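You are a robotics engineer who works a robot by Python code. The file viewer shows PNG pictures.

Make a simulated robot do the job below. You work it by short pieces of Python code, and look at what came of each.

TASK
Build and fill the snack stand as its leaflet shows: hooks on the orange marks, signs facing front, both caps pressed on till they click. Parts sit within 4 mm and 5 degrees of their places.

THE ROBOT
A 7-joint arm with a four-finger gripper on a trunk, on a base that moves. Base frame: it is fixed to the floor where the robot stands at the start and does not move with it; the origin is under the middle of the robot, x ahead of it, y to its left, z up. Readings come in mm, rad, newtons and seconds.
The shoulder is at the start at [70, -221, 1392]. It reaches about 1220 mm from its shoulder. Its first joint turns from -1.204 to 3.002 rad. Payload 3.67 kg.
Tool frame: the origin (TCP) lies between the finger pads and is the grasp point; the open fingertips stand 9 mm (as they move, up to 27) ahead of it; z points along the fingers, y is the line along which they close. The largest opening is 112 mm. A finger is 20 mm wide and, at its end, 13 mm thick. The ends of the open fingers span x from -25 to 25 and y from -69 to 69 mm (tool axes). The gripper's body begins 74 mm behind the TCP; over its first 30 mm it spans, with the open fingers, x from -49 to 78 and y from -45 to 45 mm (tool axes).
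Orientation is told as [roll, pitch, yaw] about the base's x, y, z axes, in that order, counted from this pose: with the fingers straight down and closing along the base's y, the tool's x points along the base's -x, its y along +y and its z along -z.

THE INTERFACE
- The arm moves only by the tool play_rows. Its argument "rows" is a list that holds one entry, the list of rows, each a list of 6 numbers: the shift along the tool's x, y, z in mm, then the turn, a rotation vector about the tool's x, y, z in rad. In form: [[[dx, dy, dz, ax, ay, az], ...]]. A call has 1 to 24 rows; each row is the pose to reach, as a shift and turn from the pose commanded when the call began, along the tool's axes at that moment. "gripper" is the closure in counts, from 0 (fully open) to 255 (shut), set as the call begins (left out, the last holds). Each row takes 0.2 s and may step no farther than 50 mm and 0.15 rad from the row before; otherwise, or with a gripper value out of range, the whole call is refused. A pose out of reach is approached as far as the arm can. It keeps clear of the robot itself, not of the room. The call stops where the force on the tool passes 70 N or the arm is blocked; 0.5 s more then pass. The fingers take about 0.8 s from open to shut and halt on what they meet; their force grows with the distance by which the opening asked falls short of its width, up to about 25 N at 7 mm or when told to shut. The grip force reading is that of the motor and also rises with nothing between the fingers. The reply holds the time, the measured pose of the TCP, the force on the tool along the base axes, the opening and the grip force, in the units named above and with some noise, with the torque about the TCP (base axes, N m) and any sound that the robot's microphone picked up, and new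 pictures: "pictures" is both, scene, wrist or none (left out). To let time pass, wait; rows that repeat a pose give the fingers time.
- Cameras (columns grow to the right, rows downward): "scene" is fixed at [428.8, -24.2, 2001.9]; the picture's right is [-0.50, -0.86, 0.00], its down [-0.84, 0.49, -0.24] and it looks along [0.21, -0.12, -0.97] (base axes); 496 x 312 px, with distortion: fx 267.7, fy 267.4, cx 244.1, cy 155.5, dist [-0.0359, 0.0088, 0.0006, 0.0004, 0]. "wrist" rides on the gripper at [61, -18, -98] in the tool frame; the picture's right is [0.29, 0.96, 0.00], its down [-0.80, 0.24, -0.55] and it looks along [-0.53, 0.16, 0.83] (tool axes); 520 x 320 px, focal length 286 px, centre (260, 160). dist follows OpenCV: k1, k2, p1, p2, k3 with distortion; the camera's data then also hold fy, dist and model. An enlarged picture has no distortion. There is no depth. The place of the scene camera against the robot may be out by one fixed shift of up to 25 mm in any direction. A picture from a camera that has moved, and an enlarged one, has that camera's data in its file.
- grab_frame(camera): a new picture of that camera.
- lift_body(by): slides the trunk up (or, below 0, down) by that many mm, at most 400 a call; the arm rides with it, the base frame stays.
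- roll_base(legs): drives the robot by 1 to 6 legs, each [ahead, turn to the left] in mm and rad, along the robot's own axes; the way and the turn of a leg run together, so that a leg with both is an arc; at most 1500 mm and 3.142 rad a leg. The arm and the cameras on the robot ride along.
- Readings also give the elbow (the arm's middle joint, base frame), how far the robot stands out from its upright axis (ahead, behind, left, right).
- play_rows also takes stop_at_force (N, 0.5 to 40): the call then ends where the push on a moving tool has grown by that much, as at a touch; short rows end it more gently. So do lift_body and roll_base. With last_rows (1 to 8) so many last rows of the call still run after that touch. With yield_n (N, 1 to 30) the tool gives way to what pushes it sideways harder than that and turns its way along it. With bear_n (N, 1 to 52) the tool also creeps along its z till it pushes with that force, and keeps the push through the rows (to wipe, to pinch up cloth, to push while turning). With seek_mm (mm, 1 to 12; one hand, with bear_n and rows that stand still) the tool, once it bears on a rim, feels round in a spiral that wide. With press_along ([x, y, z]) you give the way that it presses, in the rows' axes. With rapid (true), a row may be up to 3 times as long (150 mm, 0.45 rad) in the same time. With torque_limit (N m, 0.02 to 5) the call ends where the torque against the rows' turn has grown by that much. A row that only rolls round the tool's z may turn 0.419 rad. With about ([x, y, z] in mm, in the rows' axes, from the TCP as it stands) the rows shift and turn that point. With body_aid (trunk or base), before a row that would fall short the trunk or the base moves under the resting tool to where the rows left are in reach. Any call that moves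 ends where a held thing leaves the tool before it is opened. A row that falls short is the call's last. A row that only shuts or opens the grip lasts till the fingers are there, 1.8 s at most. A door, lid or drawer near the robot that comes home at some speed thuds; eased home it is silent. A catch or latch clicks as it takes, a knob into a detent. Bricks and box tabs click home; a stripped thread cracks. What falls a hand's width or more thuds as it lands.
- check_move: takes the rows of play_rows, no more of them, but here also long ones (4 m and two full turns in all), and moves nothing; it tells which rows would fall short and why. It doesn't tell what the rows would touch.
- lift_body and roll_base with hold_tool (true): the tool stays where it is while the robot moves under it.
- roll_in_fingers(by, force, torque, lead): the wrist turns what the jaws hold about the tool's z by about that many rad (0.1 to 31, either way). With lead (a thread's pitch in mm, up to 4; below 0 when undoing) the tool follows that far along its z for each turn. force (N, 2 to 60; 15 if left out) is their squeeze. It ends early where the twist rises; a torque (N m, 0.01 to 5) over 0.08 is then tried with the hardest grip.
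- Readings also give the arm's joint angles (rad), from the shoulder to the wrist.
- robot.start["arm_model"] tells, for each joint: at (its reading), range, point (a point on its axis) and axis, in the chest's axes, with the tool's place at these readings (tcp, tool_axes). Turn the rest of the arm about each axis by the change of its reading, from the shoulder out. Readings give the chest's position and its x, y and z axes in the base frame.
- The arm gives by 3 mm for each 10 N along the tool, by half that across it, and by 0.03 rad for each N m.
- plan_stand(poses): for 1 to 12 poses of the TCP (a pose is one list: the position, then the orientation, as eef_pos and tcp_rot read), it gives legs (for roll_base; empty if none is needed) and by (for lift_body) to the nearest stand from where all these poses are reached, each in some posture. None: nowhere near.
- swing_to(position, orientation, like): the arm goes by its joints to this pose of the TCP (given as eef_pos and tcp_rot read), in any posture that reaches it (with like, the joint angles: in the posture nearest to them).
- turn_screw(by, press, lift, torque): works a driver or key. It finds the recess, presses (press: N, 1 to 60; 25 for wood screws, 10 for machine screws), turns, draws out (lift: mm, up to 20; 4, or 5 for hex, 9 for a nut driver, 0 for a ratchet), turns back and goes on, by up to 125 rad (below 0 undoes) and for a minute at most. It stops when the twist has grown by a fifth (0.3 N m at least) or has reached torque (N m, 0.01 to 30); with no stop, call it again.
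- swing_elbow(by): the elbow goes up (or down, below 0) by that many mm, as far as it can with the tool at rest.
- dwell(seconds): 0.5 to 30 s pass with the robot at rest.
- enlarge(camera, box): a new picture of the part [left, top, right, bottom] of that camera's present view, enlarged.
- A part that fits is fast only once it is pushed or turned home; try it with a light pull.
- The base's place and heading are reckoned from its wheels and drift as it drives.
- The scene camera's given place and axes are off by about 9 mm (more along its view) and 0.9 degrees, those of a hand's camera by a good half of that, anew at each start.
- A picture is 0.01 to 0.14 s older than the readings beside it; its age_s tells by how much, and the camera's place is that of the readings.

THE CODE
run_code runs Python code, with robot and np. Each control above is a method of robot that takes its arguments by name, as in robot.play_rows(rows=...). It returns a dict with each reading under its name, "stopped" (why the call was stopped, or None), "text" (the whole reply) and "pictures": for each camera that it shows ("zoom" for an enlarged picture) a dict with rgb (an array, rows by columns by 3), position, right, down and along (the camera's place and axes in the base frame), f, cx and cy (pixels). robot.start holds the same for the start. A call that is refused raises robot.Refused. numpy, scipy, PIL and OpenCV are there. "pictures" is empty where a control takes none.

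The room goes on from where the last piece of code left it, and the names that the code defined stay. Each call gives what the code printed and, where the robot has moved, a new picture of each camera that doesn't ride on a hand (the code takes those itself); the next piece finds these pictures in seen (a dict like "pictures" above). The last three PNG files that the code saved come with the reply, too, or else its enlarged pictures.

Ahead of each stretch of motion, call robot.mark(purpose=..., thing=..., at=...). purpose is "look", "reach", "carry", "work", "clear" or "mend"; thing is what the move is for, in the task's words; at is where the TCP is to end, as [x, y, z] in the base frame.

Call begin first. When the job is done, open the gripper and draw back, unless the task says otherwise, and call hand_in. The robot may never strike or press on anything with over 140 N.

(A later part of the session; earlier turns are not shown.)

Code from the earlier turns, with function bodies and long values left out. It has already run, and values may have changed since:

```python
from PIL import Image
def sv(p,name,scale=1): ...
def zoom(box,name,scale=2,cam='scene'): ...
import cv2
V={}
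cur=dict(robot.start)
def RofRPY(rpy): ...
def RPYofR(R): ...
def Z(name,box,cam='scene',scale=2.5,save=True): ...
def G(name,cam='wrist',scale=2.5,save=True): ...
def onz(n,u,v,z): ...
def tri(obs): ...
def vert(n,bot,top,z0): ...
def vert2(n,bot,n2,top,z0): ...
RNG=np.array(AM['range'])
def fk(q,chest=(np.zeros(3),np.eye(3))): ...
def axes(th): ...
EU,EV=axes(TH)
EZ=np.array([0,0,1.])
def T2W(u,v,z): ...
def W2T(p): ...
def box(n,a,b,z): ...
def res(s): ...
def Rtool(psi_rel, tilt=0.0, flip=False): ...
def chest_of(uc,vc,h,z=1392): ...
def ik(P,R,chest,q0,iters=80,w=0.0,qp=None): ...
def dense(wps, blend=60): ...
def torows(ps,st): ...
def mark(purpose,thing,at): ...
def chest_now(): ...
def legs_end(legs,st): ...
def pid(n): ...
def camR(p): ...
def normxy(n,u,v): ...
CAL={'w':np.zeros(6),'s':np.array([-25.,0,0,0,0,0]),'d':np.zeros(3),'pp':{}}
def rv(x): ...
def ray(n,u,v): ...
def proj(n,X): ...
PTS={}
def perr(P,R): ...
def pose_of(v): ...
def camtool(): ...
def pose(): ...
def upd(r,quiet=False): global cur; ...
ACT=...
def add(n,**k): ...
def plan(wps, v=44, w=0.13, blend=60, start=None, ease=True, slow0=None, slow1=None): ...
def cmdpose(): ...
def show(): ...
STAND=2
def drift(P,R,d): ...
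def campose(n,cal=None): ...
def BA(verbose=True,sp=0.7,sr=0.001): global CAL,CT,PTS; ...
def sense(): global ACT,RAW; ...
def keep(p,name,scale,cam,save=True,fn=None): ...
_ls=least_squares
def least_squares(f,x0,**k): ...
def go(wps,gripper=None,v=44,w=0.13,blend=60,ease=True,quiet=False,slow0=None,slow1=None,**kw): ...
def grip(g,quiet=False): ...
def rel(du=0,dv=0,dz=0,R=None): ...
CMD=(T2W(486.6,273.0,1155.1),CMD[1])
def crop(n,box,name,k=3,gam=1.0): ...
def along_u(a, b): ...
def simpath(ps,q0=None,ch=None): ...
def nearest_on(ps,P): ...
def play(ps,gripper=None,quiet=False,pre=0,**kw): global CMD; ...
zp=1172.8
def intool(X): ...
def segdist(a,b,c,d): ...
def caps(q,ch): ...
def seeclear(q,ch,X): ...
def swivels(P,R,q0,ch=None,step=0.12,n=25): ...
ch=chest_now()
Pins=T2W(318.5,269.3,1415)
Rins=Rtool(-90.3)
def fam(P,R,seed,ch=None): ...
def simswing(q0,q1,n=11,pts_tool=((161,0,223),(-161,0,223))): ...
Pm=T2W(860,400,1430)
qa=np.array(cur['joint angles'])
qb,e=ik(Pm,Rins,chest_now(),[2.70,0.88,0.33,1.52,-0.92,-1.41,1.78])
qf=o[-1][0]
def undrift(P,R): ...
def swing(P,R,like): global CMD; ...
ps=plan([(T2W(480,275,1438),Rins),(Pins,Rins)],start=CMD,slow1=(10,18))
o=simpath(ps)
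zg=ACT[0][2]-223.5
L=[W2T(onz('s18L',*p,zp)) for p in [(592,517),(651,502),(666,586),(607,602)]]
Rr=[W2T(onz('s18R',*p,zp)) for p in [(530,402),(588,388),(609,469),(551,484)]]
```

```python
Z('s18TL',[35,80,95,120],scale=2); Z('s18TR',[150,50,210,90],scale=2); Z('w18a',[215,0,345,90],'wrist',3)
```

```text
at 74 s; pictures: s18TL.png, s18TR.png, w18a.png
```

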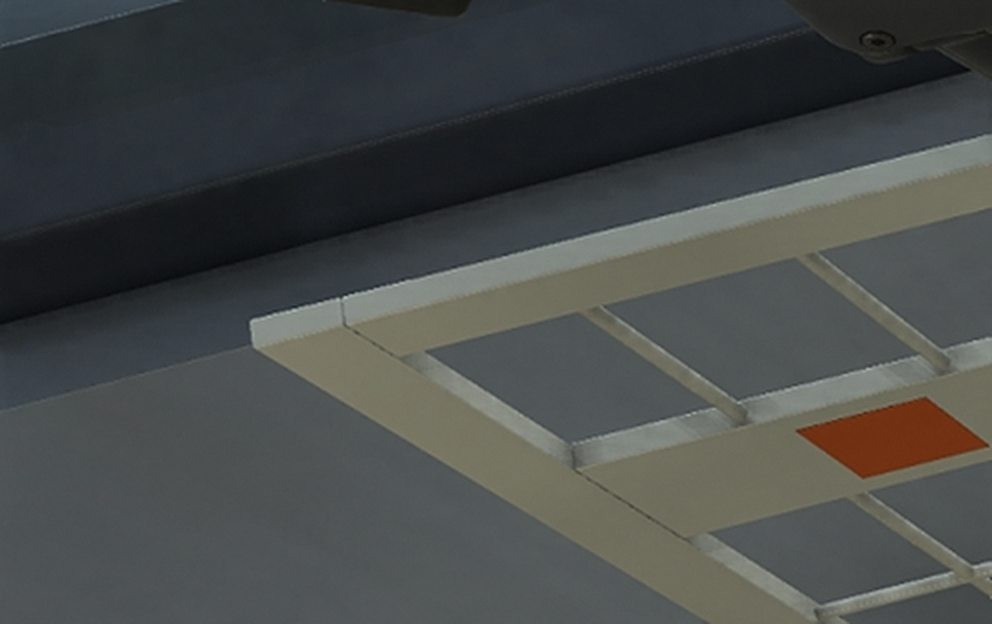

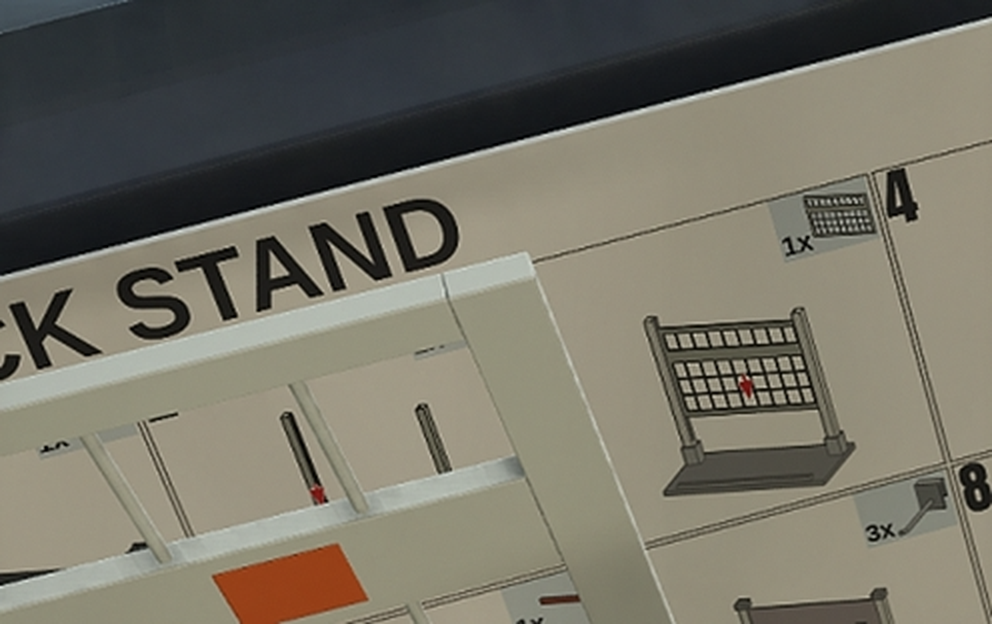

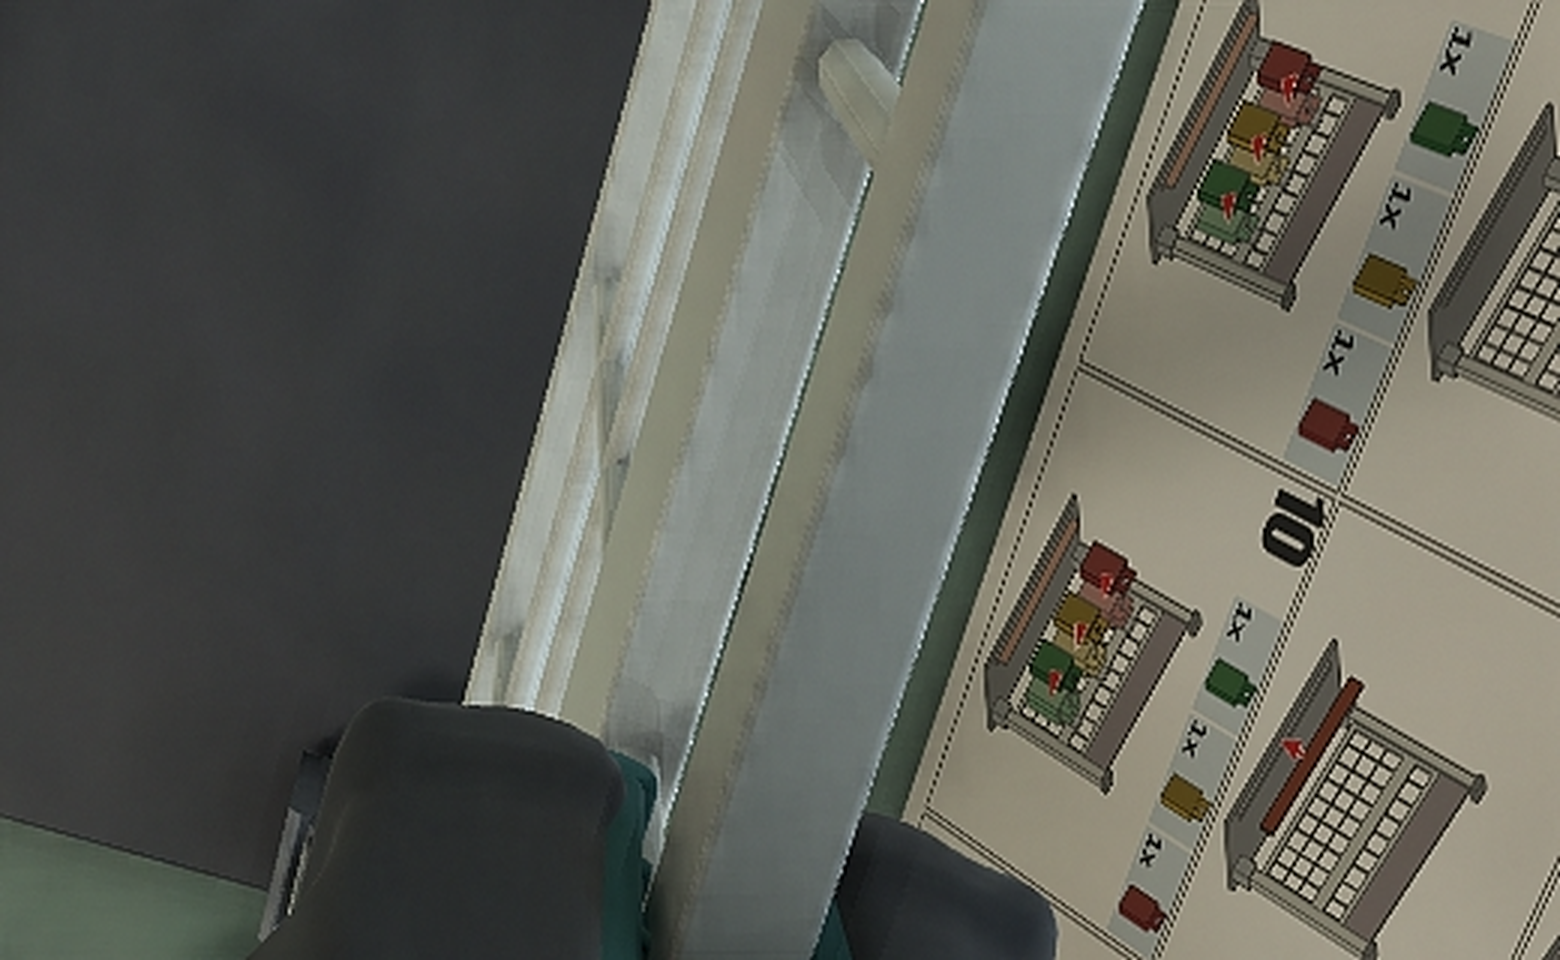

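```python
def ontool_z(n,u,v,zt_):
    Pc,Rc=CT; d=Rc@np.r_[normxy(n,u,v),1]; return Pc+d*(zt_-Pc[2])/d[2]
for p,z in [((651,0),223.5),((464,700),223.5),((1145,0),3.3),((815,960),3.3),((985,0),3.3),((690,960),3.3)]: print(ontool_z('w18a',*p,z))
TB=np.array([EU,EV,EZ]).T
def fitplate(obs,W,H,zc):
    loc={'TL':(-W/2,0,0),'TR':(W/2,0,0),'BL':(-W/2,0,-H),'BR':(W/2,0,-H)}
    def corners(x): return {k:T2W(*x[:3])+TB@rv(x[3:]/1000)@np.array(p) for k,p in loc.items()}
    def f(x):
        c=corners(x); return np.r_[np.concatenate([(proj(n,c[k])-uv)/2 for k,(n,uv) in obs.items()]),(x[2]-zc)/1.0,x[3:]/20]
    s=_ls(f,np.r_[W2T(ACT[0]),0,0,0]); print('fit',s.x,'res',s.fun); c=corners(s.x); return s.x,{k:W2T(p) for k,p in c.items()}
x,c=fitplate({'TL':('s18TL',(253,346)),'TR':('s18TR',(536,276)),'BL':('s18L',(593,504)),'BR':('s18R',(501,401))},322,220,ACT[0][2]-3.3); print(c,W2T(ACT[0]))
```

```text
[ 39.78  -1.95 223.5 ]
[-27.59  -1.73 223.5 ]
[57.76  2.3   3.3 ]
[26.06  2.45  3.3 ]
[56.37 -2.42  3.3 ]
[24.79 -1.9   3.3 ]
fit [ 318.21  269.57 1416.85    0.53    2.05   -6.06] res [ 0.47  0.07 -0.49 -0.01 -0.98  0.02  1.01 -0.12 -0.15  0.03  0.1  -0.3 ]
{'TL': array([ 157.22,  270.55, 1417.18]), 'TR': array([ 479.21,  268.6 , 1416.52]), 'BL': array([ 156.77,  270.67, 1197.18]), 'BR': array([ 478.76,  268.71, 1196.52])} [ 319.97  269.11 1420.3 ]
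at 74 s; pictures: none, as the robot has not moved
```

```python
go([rel(2.5,-2.9,-18)],v=12)
zg=ACT[0][2]-223.5
Z('s19L',[85,120,125,150],scale=2); Z('s19R',[183,92,223,122],scale=2)
```

```text
t 75.3 T [ 322.1  265.6 1401.9] F [ 0.9 -0.5 -3.2] Tq [ 0.02 -0.04  0.  ] w 4.3 gf 23.4 | q [ 2.72  0.28  0.66  2.   -0.55 -1.02  2.48] elb [ 643.  -11. 1844.] chz 1394.4 stop None []
   err [ 1.1 -0.8  4.9] [ 1.2  1.6 -1.8] lean [0.0003, -0.0002]
at 75 s; pictures: scene, s19L.png, s19R.png
```

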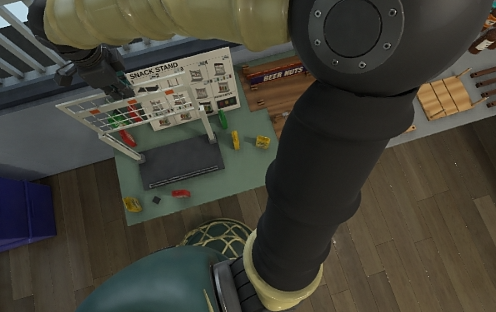

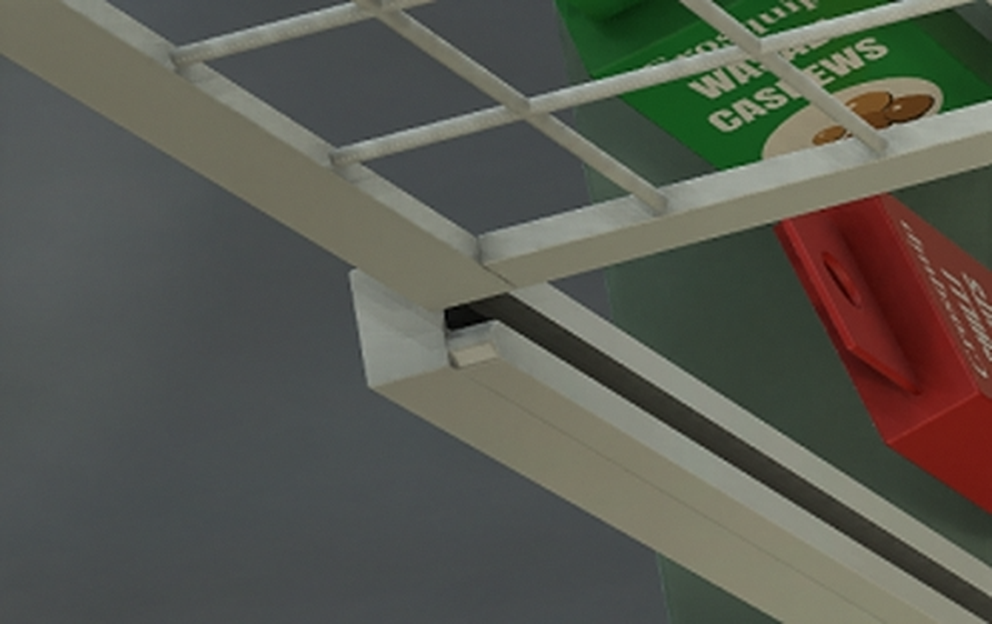

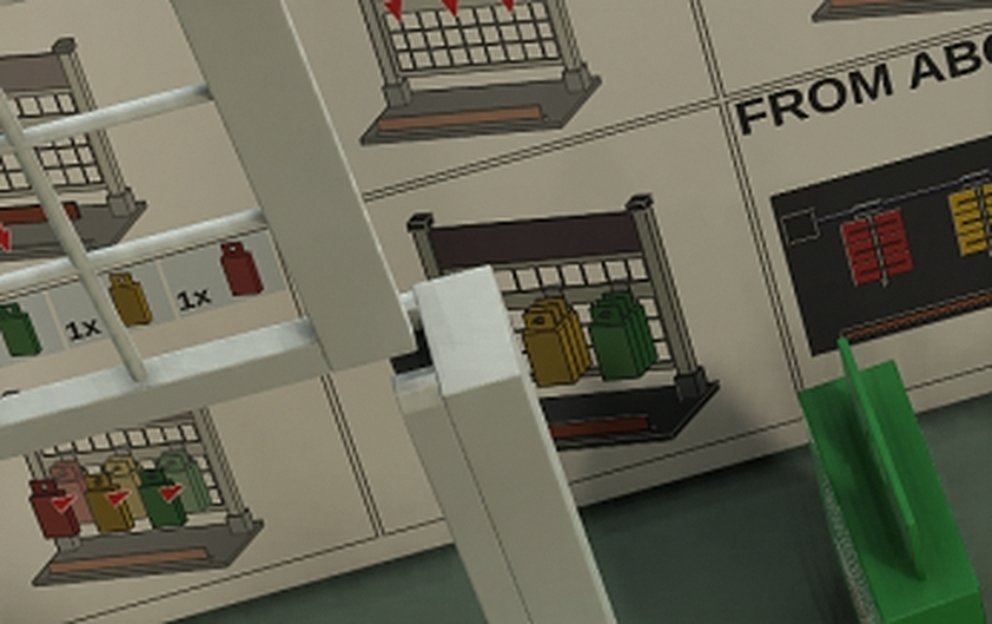

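```python
a=W2T(onz('s19L',433,312,zg)); b=W2T(onz('s19R',417,349,zg)); print(a,b)
du=((159.5-a[0])+(481.0-b[0]))/2; dv=((267.6-a[1])+(265.9-b[1]))/2; print(du,dv)
du=np.clip(du,-1.5,1.5); dv=np.clip(dv,-1.5,1.5)
mark('carry','grid',T2W(322,266,1090))
r=go([rel(du,dv,-3),rel(du,dv,-30)],v=6,blend=1,ease=False,stop_at_force=6)
Z('s20L',[85,120,125,150],scale=2); Z('s20R',[183,92,223,122],scale=2)
```

```text
[ 159.19  267.06 1178.42] [ 480.89  265.04 1178.42]
0.21094760227462928 0.697652779984395
t 77.0 T [ 322.3  265.2 1371.3] F [-0.9  0.5 -3.5] Tq [ 0.01  0.   -0.01] w 4.3 gf 23.2 | q [ 2.7   0.26  0.64  2.03 -0.57 -0.96  2.49] elb [ 634.   -1. 1841.] chz 1394.0 stop None []
   err [ 1.1 -1.9  4.3] [ 2.9  0.  -1.7] lean [0.0002, -0.0002]
at 77 s; pictures: scene, s20L.png, s20R.png
```

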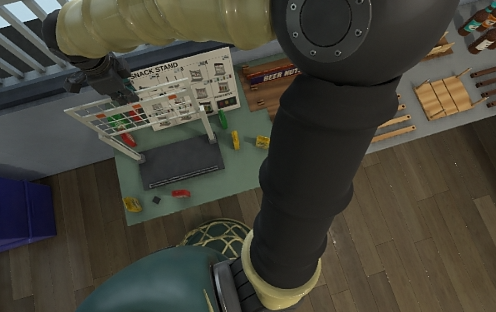

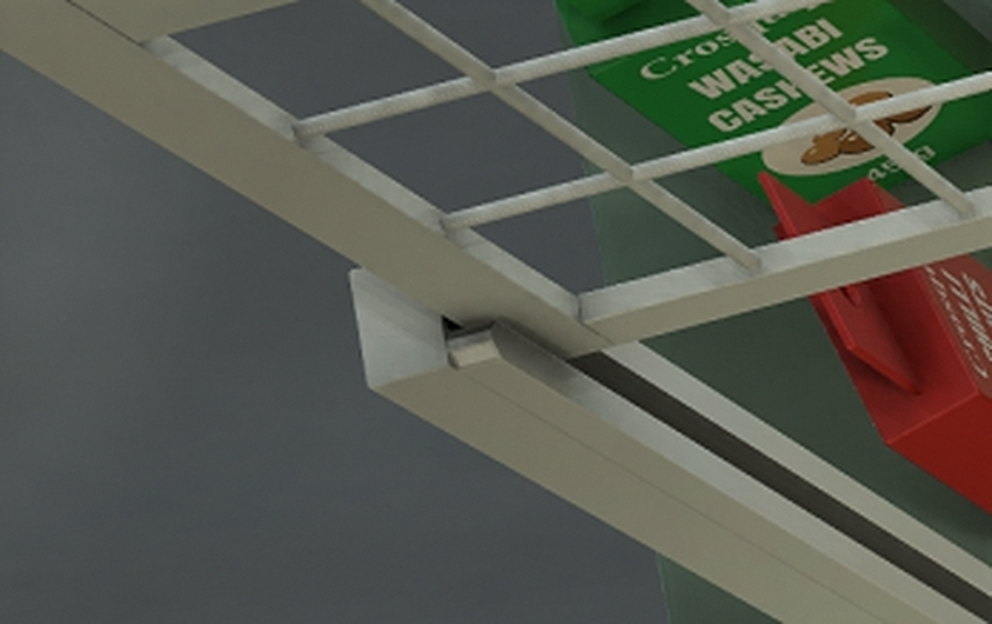

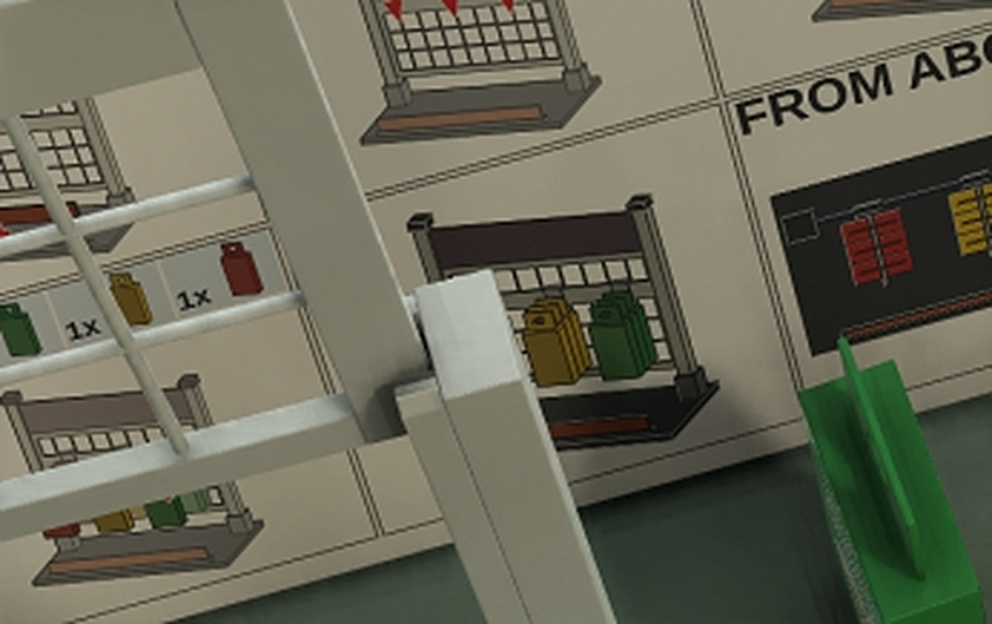

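```python
X=tri([('w7a',762,428),('s7',533,328)]); h=X[0][2]-PTS['footFR'][2]; print(X,h)
zend=812.8+h+223.5; print(zend)
dz=zend+22-ACT[0][2]
go([rel(-0.3,1.5,dz)],v=28)
r=go([rel(0,0,-36)],v=10,ease=False,stop_at_force=9)
Z('s21',[85,85,235,185],scale=2.5)
```

```text
(array([870.27, 208.06, 955.74]), [0.0, 0.0]) 55.8626206681962
1092.1626206681963
t 79.8 T [ 322.8  267.4 1114.3] F [ 0.   0.  -3.9] Tq [ 0.01  0.02 -0.02] w 4.3 gf 23.4 | q [ 2.39  0.03  0.44  2.1  -0.77 -0.46  2.64] elb [ 517.  129. 1753.] chz 1394.4 stop None []
   err [ 1.9 -1.2  4.4] [ 1.2  1.7 -2.4] lean [0.0004, -0.0002]
t 81.6 T [ 323.2  268.  1091.5] F [-0.1 -0.8 -3.6] Tq [0.01 0.04 0.02] w 4.3 gf 23.6 | q [ 2.36  0.    0.41  2.09 -0.77 -0.42  2.64] elb [ 502.  141. 1739.] chz 1394.2 stop stopped in row 4: the force on the tool changed by as much as was asked; the commanded pose now lies on the row's line, as far along as the tool got []
   err [ 2.3 -0.6  0. ] [ 0.1  1.4 -3.5] lean [0.0004, -0.0007]
at 82 s; pictures: scene, s21.png
```

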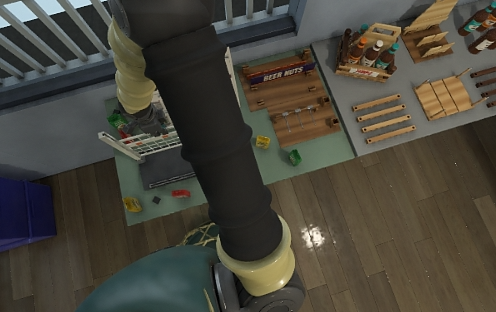

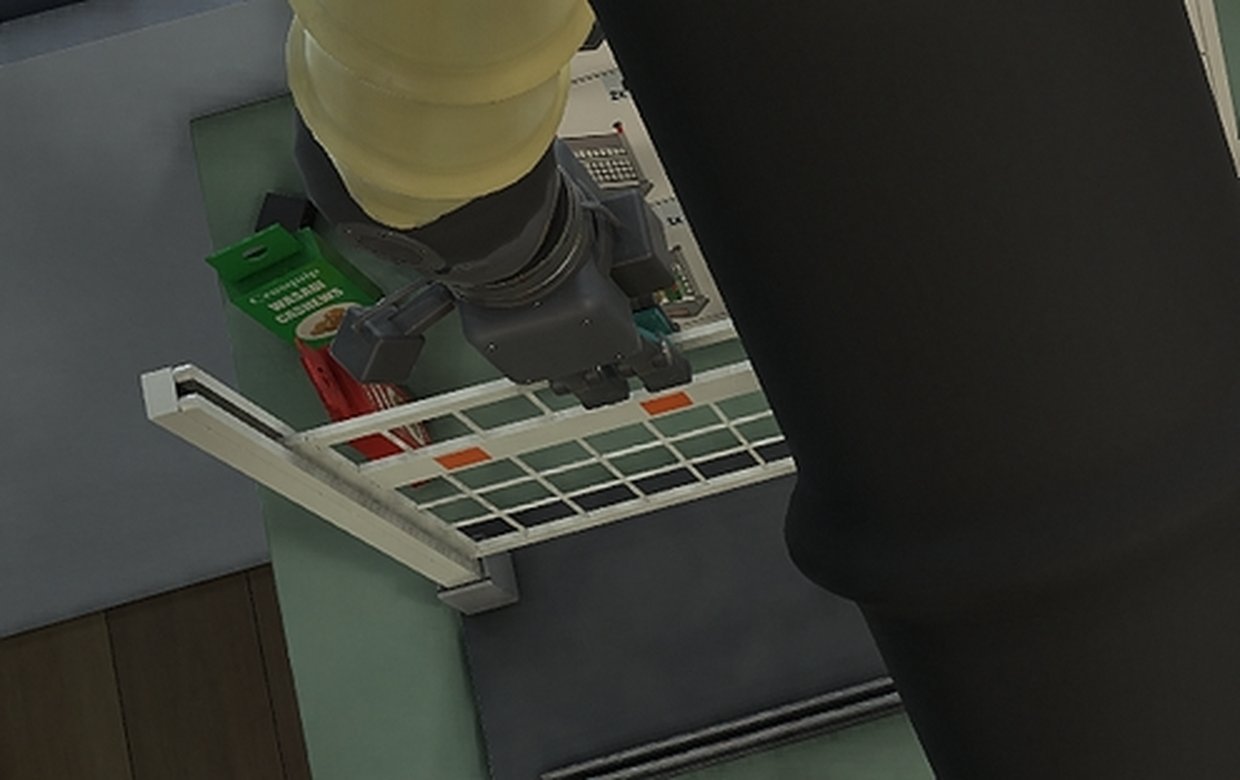

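```python
def tipidx(pts):
    c,Rc=chest_now(); l=(pts-c)@Rc; return round(-( (l[1,1]+l[3,1])/2+l[3,1]+0.65*(l[5,1]-l[3,1]))),round((l[1,0]+l[3,0])/2+l[3,0]+0.65*(l[5,0]-l[3,0]))
def pre(ps,q0=None):
    o=simpath(ps,q0); Q=np.array([a[0] for a in o]); mg=np.minimum(Q-RNG[:,0],RNG[:,1]-Q).min(0)
    print('rows',len(ps),'qend',Q[-1],'margin',mg,'ikerr %.4f'%max(a[2] for a in o),'elb',W2T(o[-1][1][3]).round(),'tip',np.max([tipidx(a[1]) for a in o],0)); return o
P,R=CMD
tgt=T2W(894.3,486,925); Rh=Rtool(-90.5)
ps=plan([(P+[0,0,165],R,90),(T2W(640,340,1250),R,120),(T2W(880,478,1040),Rh,70),(tgt,Rh)],start=CMD,v=46,slow0=(25,25),slow1=(10,18))
o=pre(ps); print([W2T(p[0]).round().tolist() for p in ps])
mark('reach','header sign',tgt)
play(ps,gripper=175,pre=1)
Z('w22a',[170,0,340,200],'wrist',3); Z('s22',[85,85,235,185],scale=2.5)
```

```text
rows 24 qend [ 1.88  0.79  0.33  1.25 -0.83 -0.77  1.61] margin [0.33 0.41 2.06 0.4  1.95 1.15 0.36] ikerr 0.0001 elb [ 877.  134. 1475.] tip [1005  917]
[[321.0, 269.0, 1101.0], [321.0, 269.0, 1121.0], [321.0, 269.0, 1156.0], [325.0, 270.0, 1201.0], [348.0, 275.0, 1239.0], [389.0, 284.0, 1254.0], [433.0, 294.0, 1254.0], [478.0, 304.0, 1253.0], [522.0, 314.0, 1252.0], [565.0, 324.0, 1249.0], [608.0, 337.0, 1240.0], [648.0, 352.0, 1226.0], [685.0, 368.0, 1206.0], [719.0, 385.0, 1181.0], [750.0, 403.0, 1154.0], [781.0, 421.0, 1126.0], [812.0, 439.0, 1099.0], [843.0, 457.0, 1071.0], [868.0, 471.0, 1037.0], [884.0, 480.0, 995.0], [890.0, 484.0, 959.0], [893.0, 485.0, 939.0], [894.0, 486.0, 930.0], [894.0, 486.0, 925.0]]
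t 89.3 T [895.8 484.1 927.4] F [ 0.  -0.1  0.6] Tq [ 0.01 -0.01 -0.01] w 34.7 gf 0.1 | q [ 1.88  0.78  0.33  1.25 -0.82 -0.77  1.6 ] elb [ 875.  136. 1472.] chz 1394.2 stop None []
   err [ 1.5 -1.9  2.4] [ 2.5  1.5 -0.2] lean [0.0001, -0.0008]
at 89 s; pictures: scene, w22a.png, s22.png
```

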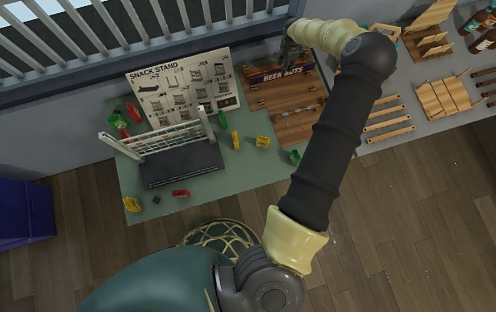

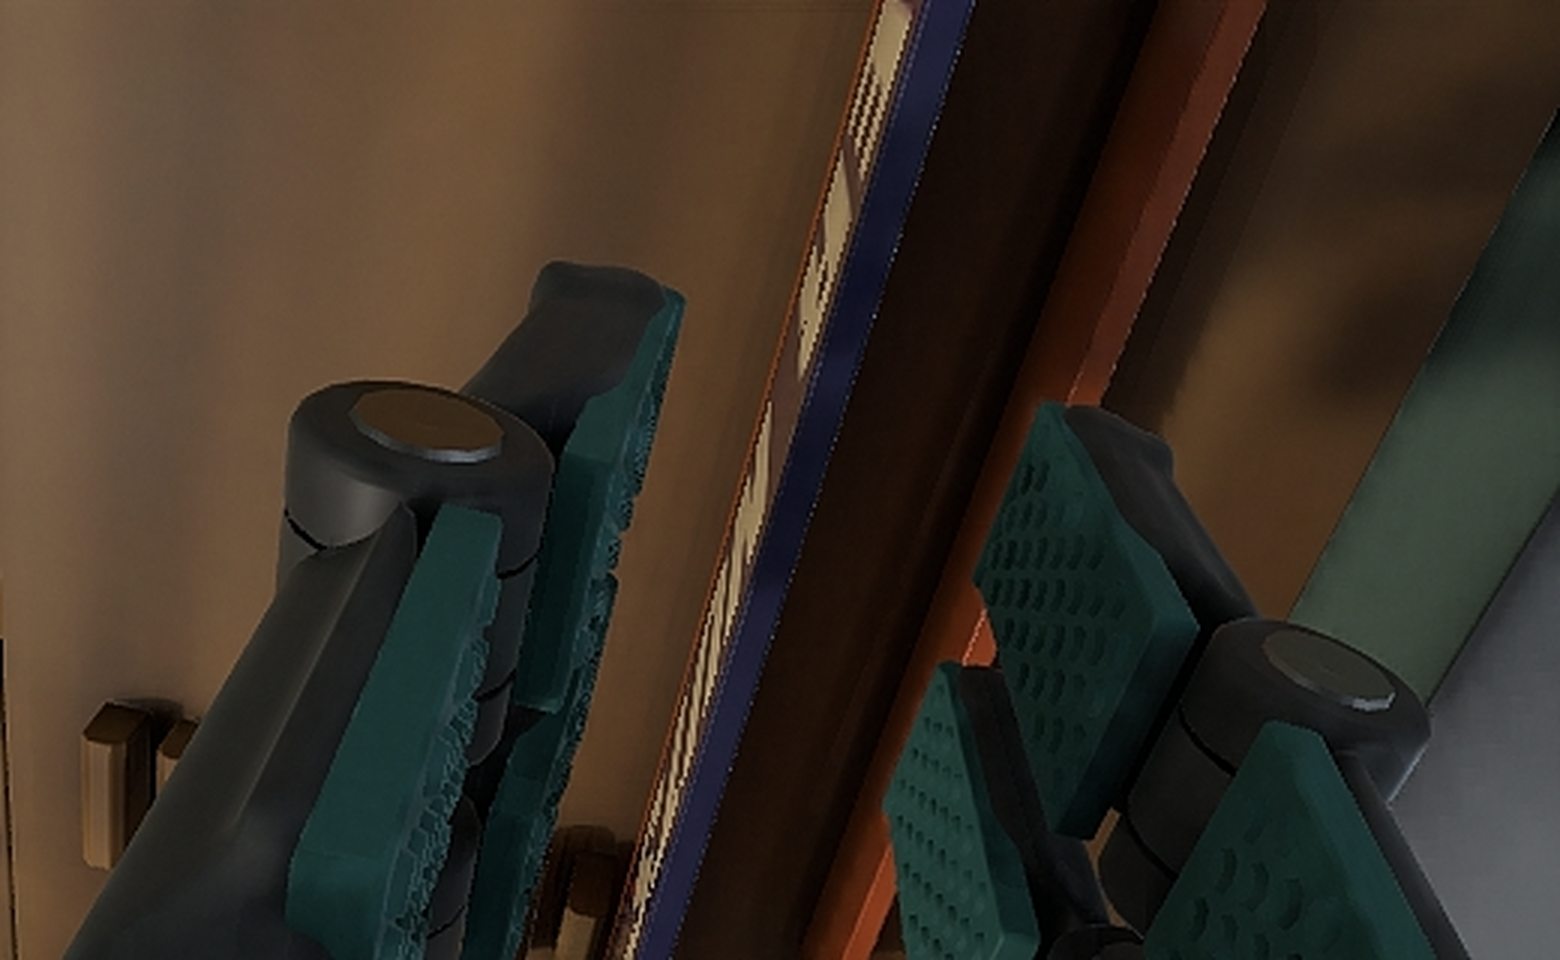

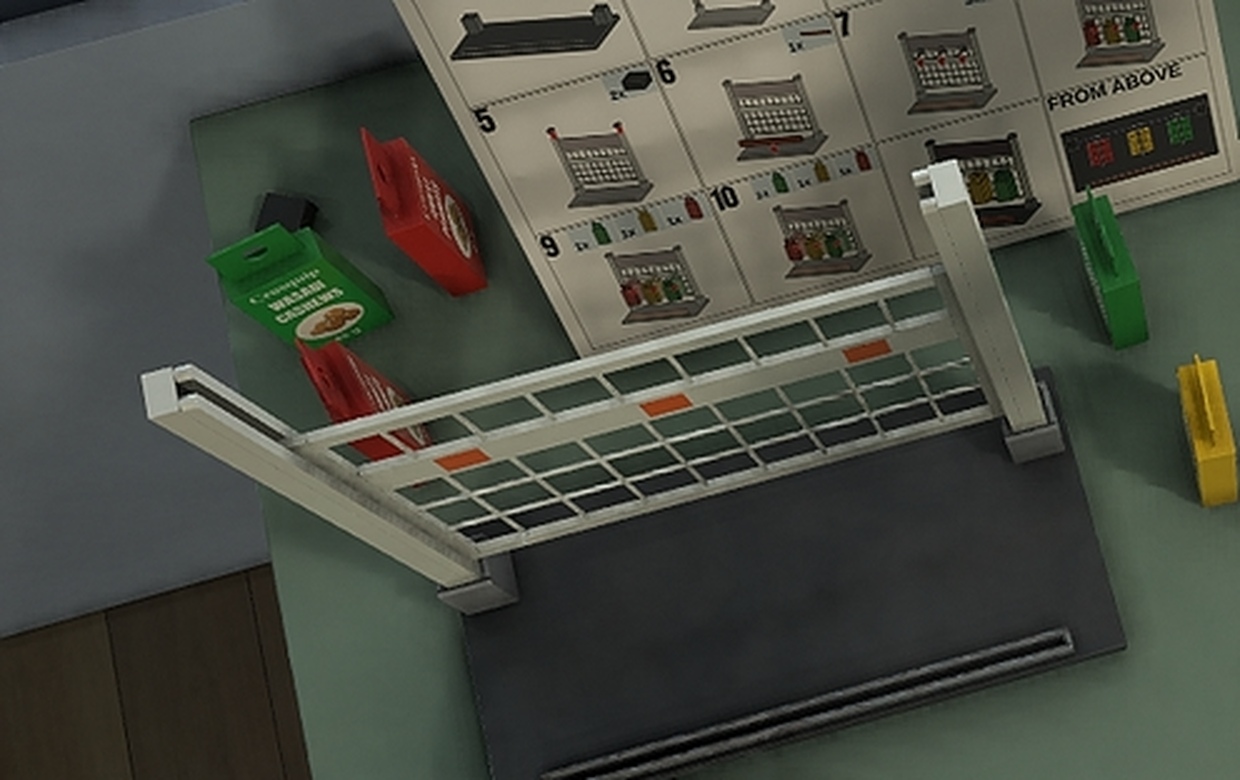

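```python
e=[intool(onz('w22a',*p,873)) for p in [(926,0),(638,960),(975,0),(672,960)]]; print(np.array(e))
print([W2T(onz('w22a',*p,873)) for p in [(926,0),(638,960),(975,0),(672,960)]])
print(W2T(PTS['hdrTL']),W2T(PTS['hdrTR']),W2T(onz('s_sign',239,340,873)),W2T(onz('s_sign',1160,106,873)))
```

```text
[[ 52.67  -1.69  54.53]
 [-80.56  -1.74  54.32]
 [ 54.07   3.06  54.54]
 [-79.13   3.23  54.33]]
[array([842.99, 483.02, 873.  ]), array([976.22, 481.79, 873.  ]), array([841.64, 487.79, 873.  ]), array([974.83, 486.77, 873.  ])]
[733.53 486.23 872.5 ] [1055.48  483.15  872.76] [733.27 486.41 873.  ] [1055.81  482.53  873.  ]
at 89 s; pictures: none, as the robot has not moved
```

```python
mark('reach','header sign',T2W(894.5,485,876))
go([rel(-0.8,0,-51)],v=25)
grip(255)
Ph=ACT; print(W2T(ACT[0]))
hz=ACT[0][2]-803   # header's bottom below the TCP
Z('s23',[238,45,323,100],scale=2)
```

```text
t 90.6 T [895.7 485.2 875.7] F [ 0.7 -0.3 -0.3] Tq [ 0.01 -0.01 -0.03] w 34.7 gf 0.1 | q [ 1.77  0.77  0.37  1.18 -0.8  -0.73  1.58] elb [ 865.  147. 1439.] chz 1394.9 stop None []
   err [ 2.2 -0.8  1.7] [-0.7  3.1 -0.4] lean [0.0003, -0.0012]
t 91.4 T [895.  484.9 876.3] F [-0.3 -1.1  0.5] Tq [-0.01  0.02 -0.01] w 5.2 gf 23.9 | q [ 1.77  0.77  0.37  1.18 -0.8  -0.73  1.58] elb [ 866.  150. 1433.] chz 1394.8 stop None ['mean force: [-0.19, 0.07, -0.08]']
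   err [ 1.5 -1.1  2.3] [-0.6  3.   2.6] lean [0.0002, -0.0009]
[895.03 484.87 876.29]
at 91 s; pictures: scene, s23.png
```

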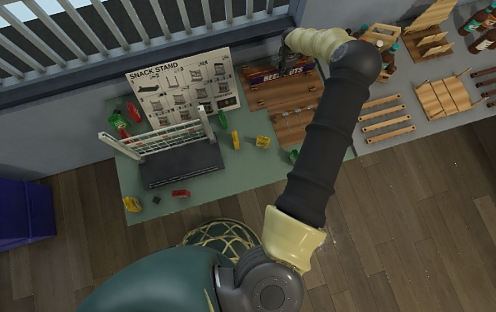

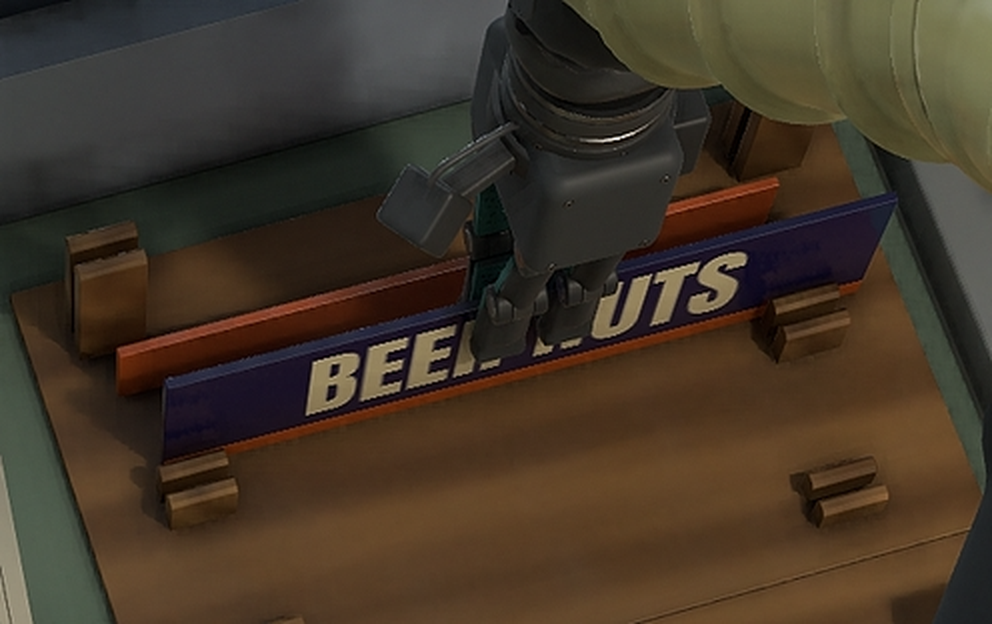

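```python
P,R=CMD
tgt=T2W(321.5,268.5,1260)
ps=plan([(P+[0,0,120],R,70),(T2W(760,320,1290),Rins,110),(T2W(400,272,1285),Rins,60),(tgt,Rins)],start=CMD,v=46,slow0=(20,25),slow1=(10,18))
o=pre(ps); print([W2T(p[0]).round().tolist() for p in ps]); print([round(seeclear(o[-1][0],chest_now(),X)) for X in (T2W(158,270,1175),T2W(482,268,1175))])
mark('carry','header sign',T2W(322,268,1161))
play(ps)
Z('s24L',[85,120,125,150],scale=2); Z('s24R',[183,92,223,122],scale=2)
```

```text
rows 24 qend [ 2.59  0.18  0.55  2.09 -0.64 -0.74  2.54] margin [0.17 0.58 2.01 0.37 1.92 1.03 0.47] ikerr 0.0000 elb [ 592.   52. 1816.] tip [1005  929]
[[893.0, 486.0, 884.0], [893.0, 486.0, 904.0], [893.0, 485.0, 942.0], [888.0, 479.0, 986.0], [877.0, 466.0, 1028.0], [861.0, 446.0, 1065.0], [845.0, 426.0, 1102.0], [829.0, 405.0, 1138.0], [812.0, 385.0, 1174.0], [795.0, 364.0, 1211.0], [772.0, 345.0, 1244.0], [740.0, 328.0, 1269.0], [700.0, 315.0, 1284.0], [656.0, 306.0, 1289.0], [611.0, 300.0, 1288.0], [567.0, 294.0, 1287.0], [522.0, 288.0, 1287.0], [478.0, 282.0, 1286.0], [433.0, 277.0, 1285.0], [389.0, 272.0, 1279.0], [354.0, 270.0, 1270.0], [335.0, 269.0, 1264.0], [326.0, 269.0, 1261.0], [322.0, 268.0, 1260.0]]
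[63, -2]
t 97.2 T [ 322.2  265.9 1262.1] F [ 1.2  0.3 -0.6] Tq [ 0.03 -0.03  0.02] w 5.2 gf 24.4 | q [ 2.59  0.17  0.55  2.09 -0.63 -0.74  2.52] elb [ 589.   51. 1818.] chz 1393.5 stop None []
   err [ 0.7 -2.6  2.1] [ 0.   2.9 -1.1] lean [0.0001, -0.0004]
at 97 s; pictures: scene, s24L.png, s24R.png
```

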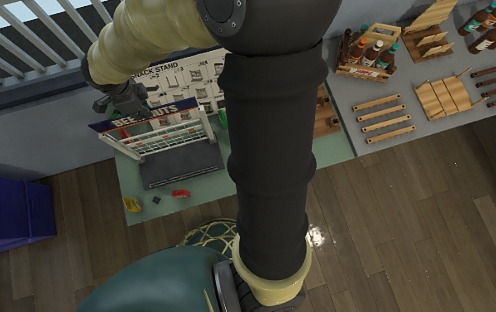

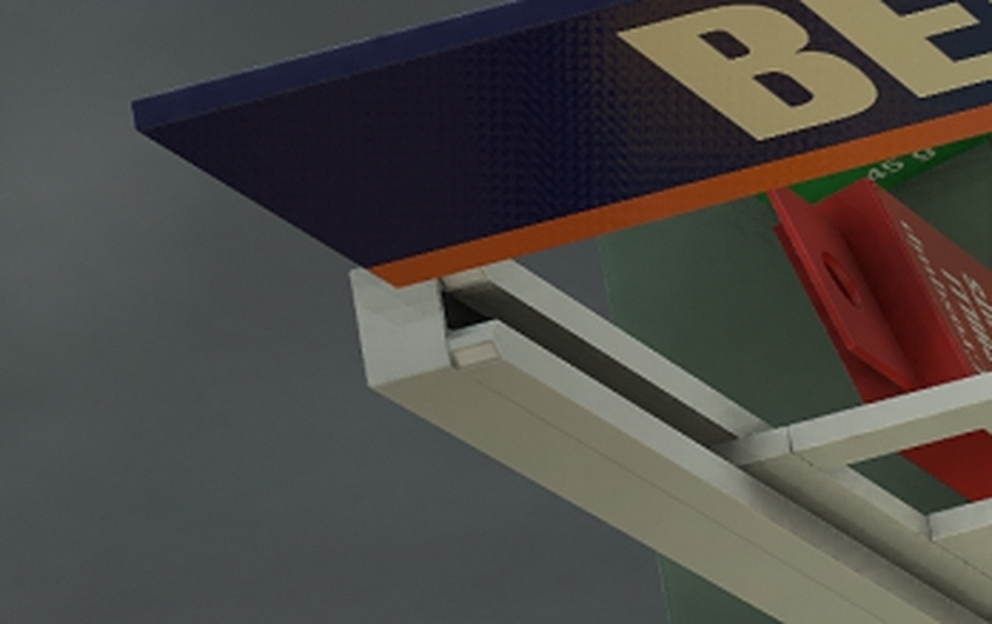

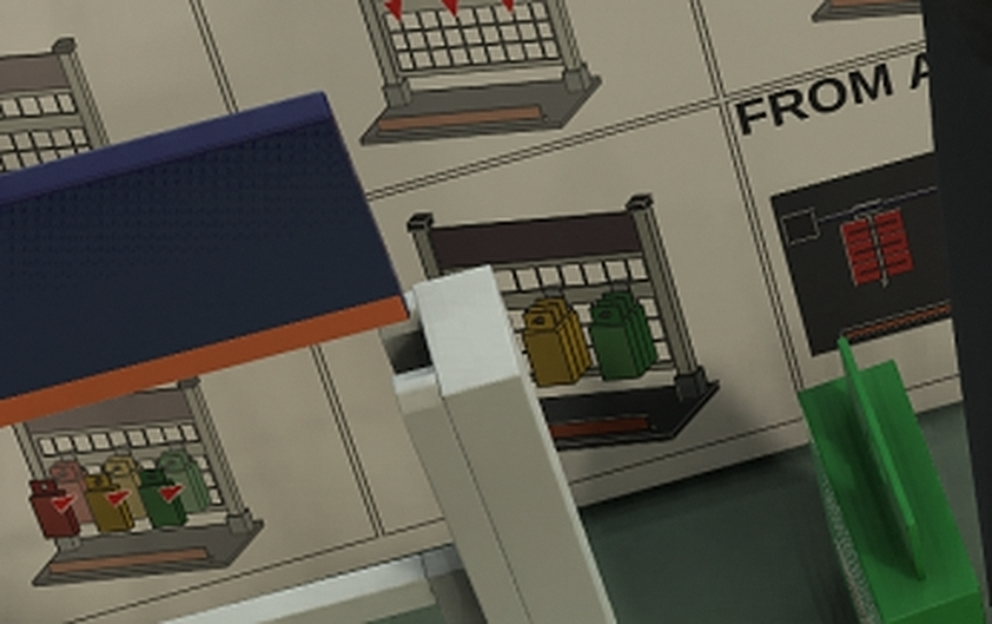

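```python
x,c=fitplate({'TL':('s24L',(136,129)),'TR':('s24R',(332,117)),'BL':('s24L',(398,289)),'BR':('s24R',(409,319))},322,70,ACT[0][2]-3.3); print(c,W2T(ACT[0]))
du=((159.5-c['BL'][0])+(481.0-c['BR'][0]))/2; dv=((267.6-c['BL'][1])+(265.9-c['BR'][1]))/2; print(du,dv)
```

```text
fit [ 320.64  266.47 1259.05   -3.01    2.67   -5.07] res [ 0.46  0.1  -0.27 -0.07 -0.38 -0.1   0.16  0.09  0.23 -0.15  0.13 -0.25]
{'TL': array([ 159.64,  267.29, 1259.47]), 'TR': array([ 481.63,  265.66, 1258.62]), 'BL': array([ 159.45,  267.08, 1189.48]), 'BR': array([ 481.45,  265.45, 1188.62])} [ 322.19  265.87 1262.12]
-0.19984651634185013 0.48599590408511517
at 97 s; pictures: none, as the robot has not moved
```

```python
r=go([rel(-0.2,0,-8),rel(-0.2,0.3,-30),rel(-0.2,0.8,-110)],v=10,blend=2,ease=False,stop_at_force=6)
Z('s25',[85,85,235,185],scale=2.5)
```

```text
t 102.3 T [ 323.9  268.5 1160.5] F [ 0.3 -0.2 -0.3] Tq [-0.03  0.01  0.02] w 5.2 gf 23.7 | q [ 2.46  0.07  0.47  2.11 -0.7  -0.54  2.58] elb [ 535.  103. 1782.] chz 1393.4 stop stopped in row 12: the force on the tool changed by as much as was asked; the commanded pose now lies on the row's line, as far along as the tool got []
   err [ 2.6 -0.7 -0. ] [-0.6  1.8 -2.6] lean [0.0001, -0.0003]
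at 102 s; pictures: scene, s25.png
```

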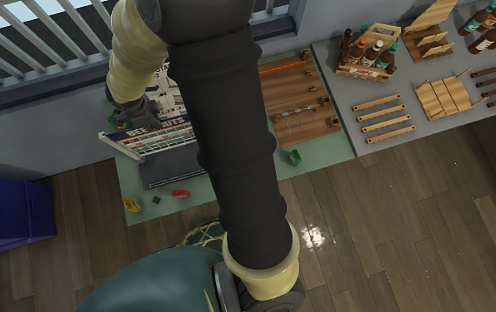

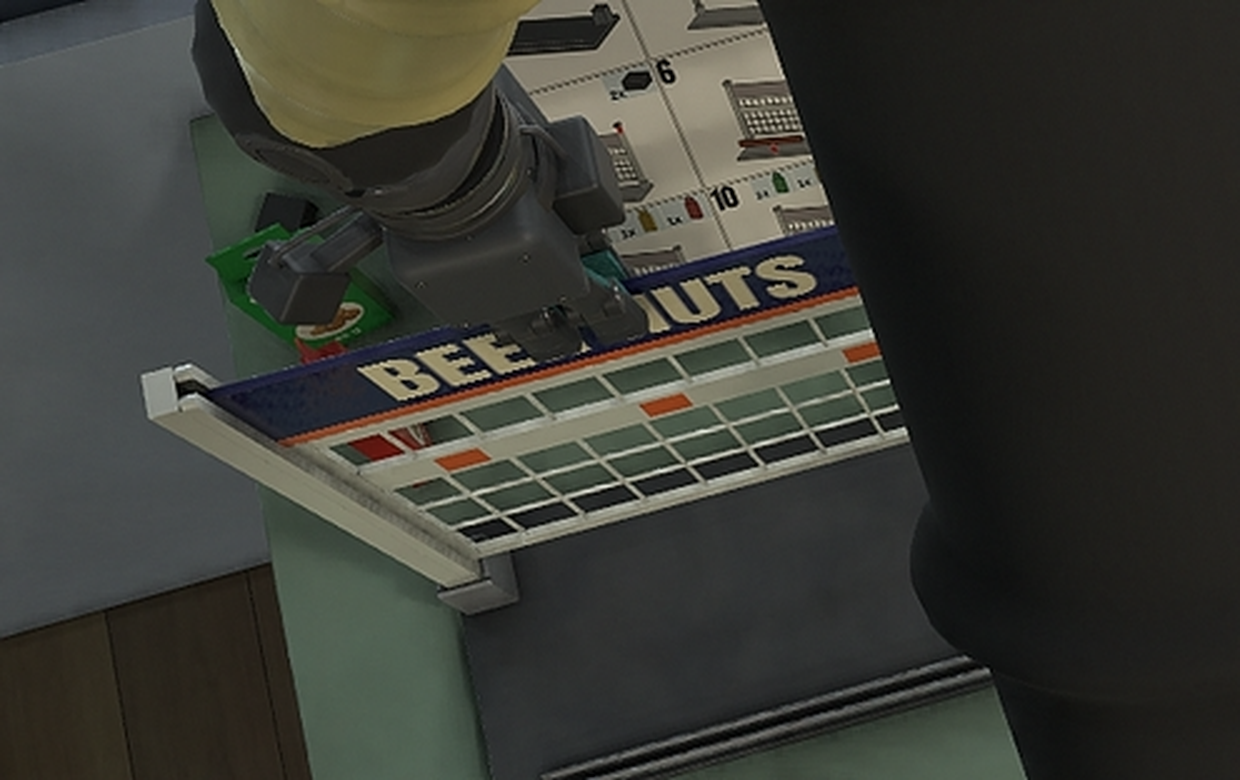

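```python
# leaflet plan -> mm
H=cv2.getPerspectiveTransform(np.float32([(973,560),(479,175),(364,397),(887,784)]),np.float32([(0,0),(368,0),(368,178),(0,178)]))
im=cv2.resize(V['w2leaf']['rgb'].astype(np.uint8),None,fx=3,fy=3,interpolation=cv2.INTER_CUBIC)
S=np.array([[4,0,20],[0,-4,178*4+20],[0,0,1.]]); out=cv2.warpPerspective(im,S@H,(368*4+40,178*4+40),flags=cv2.INTER_CUBIC)
Image.fromarray((255*(out/255.)**0.6).astype(np.uint8)).save('plan.png')
def tipz(w): return np.interp(w,[0,20,45,68,90,112],[27,26.5,24,21,16,9])
def gboxes(w):
    t=tipz(w); h=w/2; B=[]
    for sy in (1,-1):
        for x0,x1 in ((5,25),(-25,-5)):
            B.append(((x0,x1),sorted((sy*h,sy*(h+13))),(t-30,t)))
            B.append(((x0,x1),sorted((sy*(h+2),sy*(h+22))),(t-52,t-28)))
            B.append(((x0,x1),sorted((sy*min(h+2,15),sy*max(h+18,40))),(-76,t-50)))
    B+=[((-32,32),(-45,45),(-142,-74)),((-54,-30),(-22,22),(-165,-92)),((46,82),(-40,-2),(-130,-90)),((30,62),(-28,-8),(-165,-120)),((-42,42),(-42,42),(-185,-142))]
    return B
def drawmodel(n,w,name,pose_=None):
    v=V[n]; P,R=pose_ or drift(v['tcp'],v['R'],CAL['d'].get(v['stand'])); im=cv2.resize(v['rgb'].astype(np.uint8),None,fx=v['scale'],fy=v['scale'],interpolation=cv2.INTER_CUBIC); im=(255*(im/255.)**0.6).astype(np.uint8)
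    for b in gboxes(w)[-5:]+gboxes(w)[:12:3]:
        c=np.array([[x,y,z] for x in b[0] for y in b[1] for z in b[2]]); uv=proj(n,P+c@R.T)
        for i in range(8):
            for k in (1,2,4):
                if not i&k: cv2.line(im,tuple(uv[i].round().astype(int)),tuple(uv[i|k].round().astype(int)),(255,255,0),1)
    Image.fromarray(im).save(name+'.png')
drawmodel('s23',5,'m1'); drawmodel('s_gr1',112,'m2')
for k in ('leafBR','g2bFR','g2tFR','y1bFR','y1tFR','r2bFR','r2tFR','c1R','c1F','c1L','c1B','c2B','c2R','h1tip','h2tip','h3tip','h1FL','h1FR','h2FL','h2FR','h3FL','h3FR','h3BL','A'): print(k,W2T(PTS[k]))
```

```text
leafBR [654.2  394.76 802.15]
g2bFR [568.52 310.2  801.74]
g2tFR [568.63 310.5  899.3 ]
y1bFR [108.65  52.99 801.9 ]
y1tFR [108.01  53.45 899.29]
r2bFR [142.14 348.99 801.89]
r2tFR [141.98 349.4  899.38]
c1R [196.75  76.95 815.53]
c1F [180.35  57.41 815.51]
c1L [161.07  74.25 815.54]
c1B [178.19  93.56 815.6 ]
c2B [ 74.91 548.9  815.56]
c2R [ 97.04 537.38 815.53]
h1tip [829.7  193.41 853.01]
h2tip [889.6  193.71 852.25]
h3tip [949.82 193.7  852.54]
h1FL [817.06 271.01 871.04]
h1FR [842.75 271.92 870.83]
h2FL [876.87 271.52 871.01]
h2FR [902.67 272.   871.15]
h3FL [937.03 271.77 871.23]
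h3FR [962.29 272.22 871.17]
h3BL [936.56 283.21 871.87]
A [1074.42  148.51  802.75]
at 102 s; pictures: plan.png, m1.png, m2.png
```

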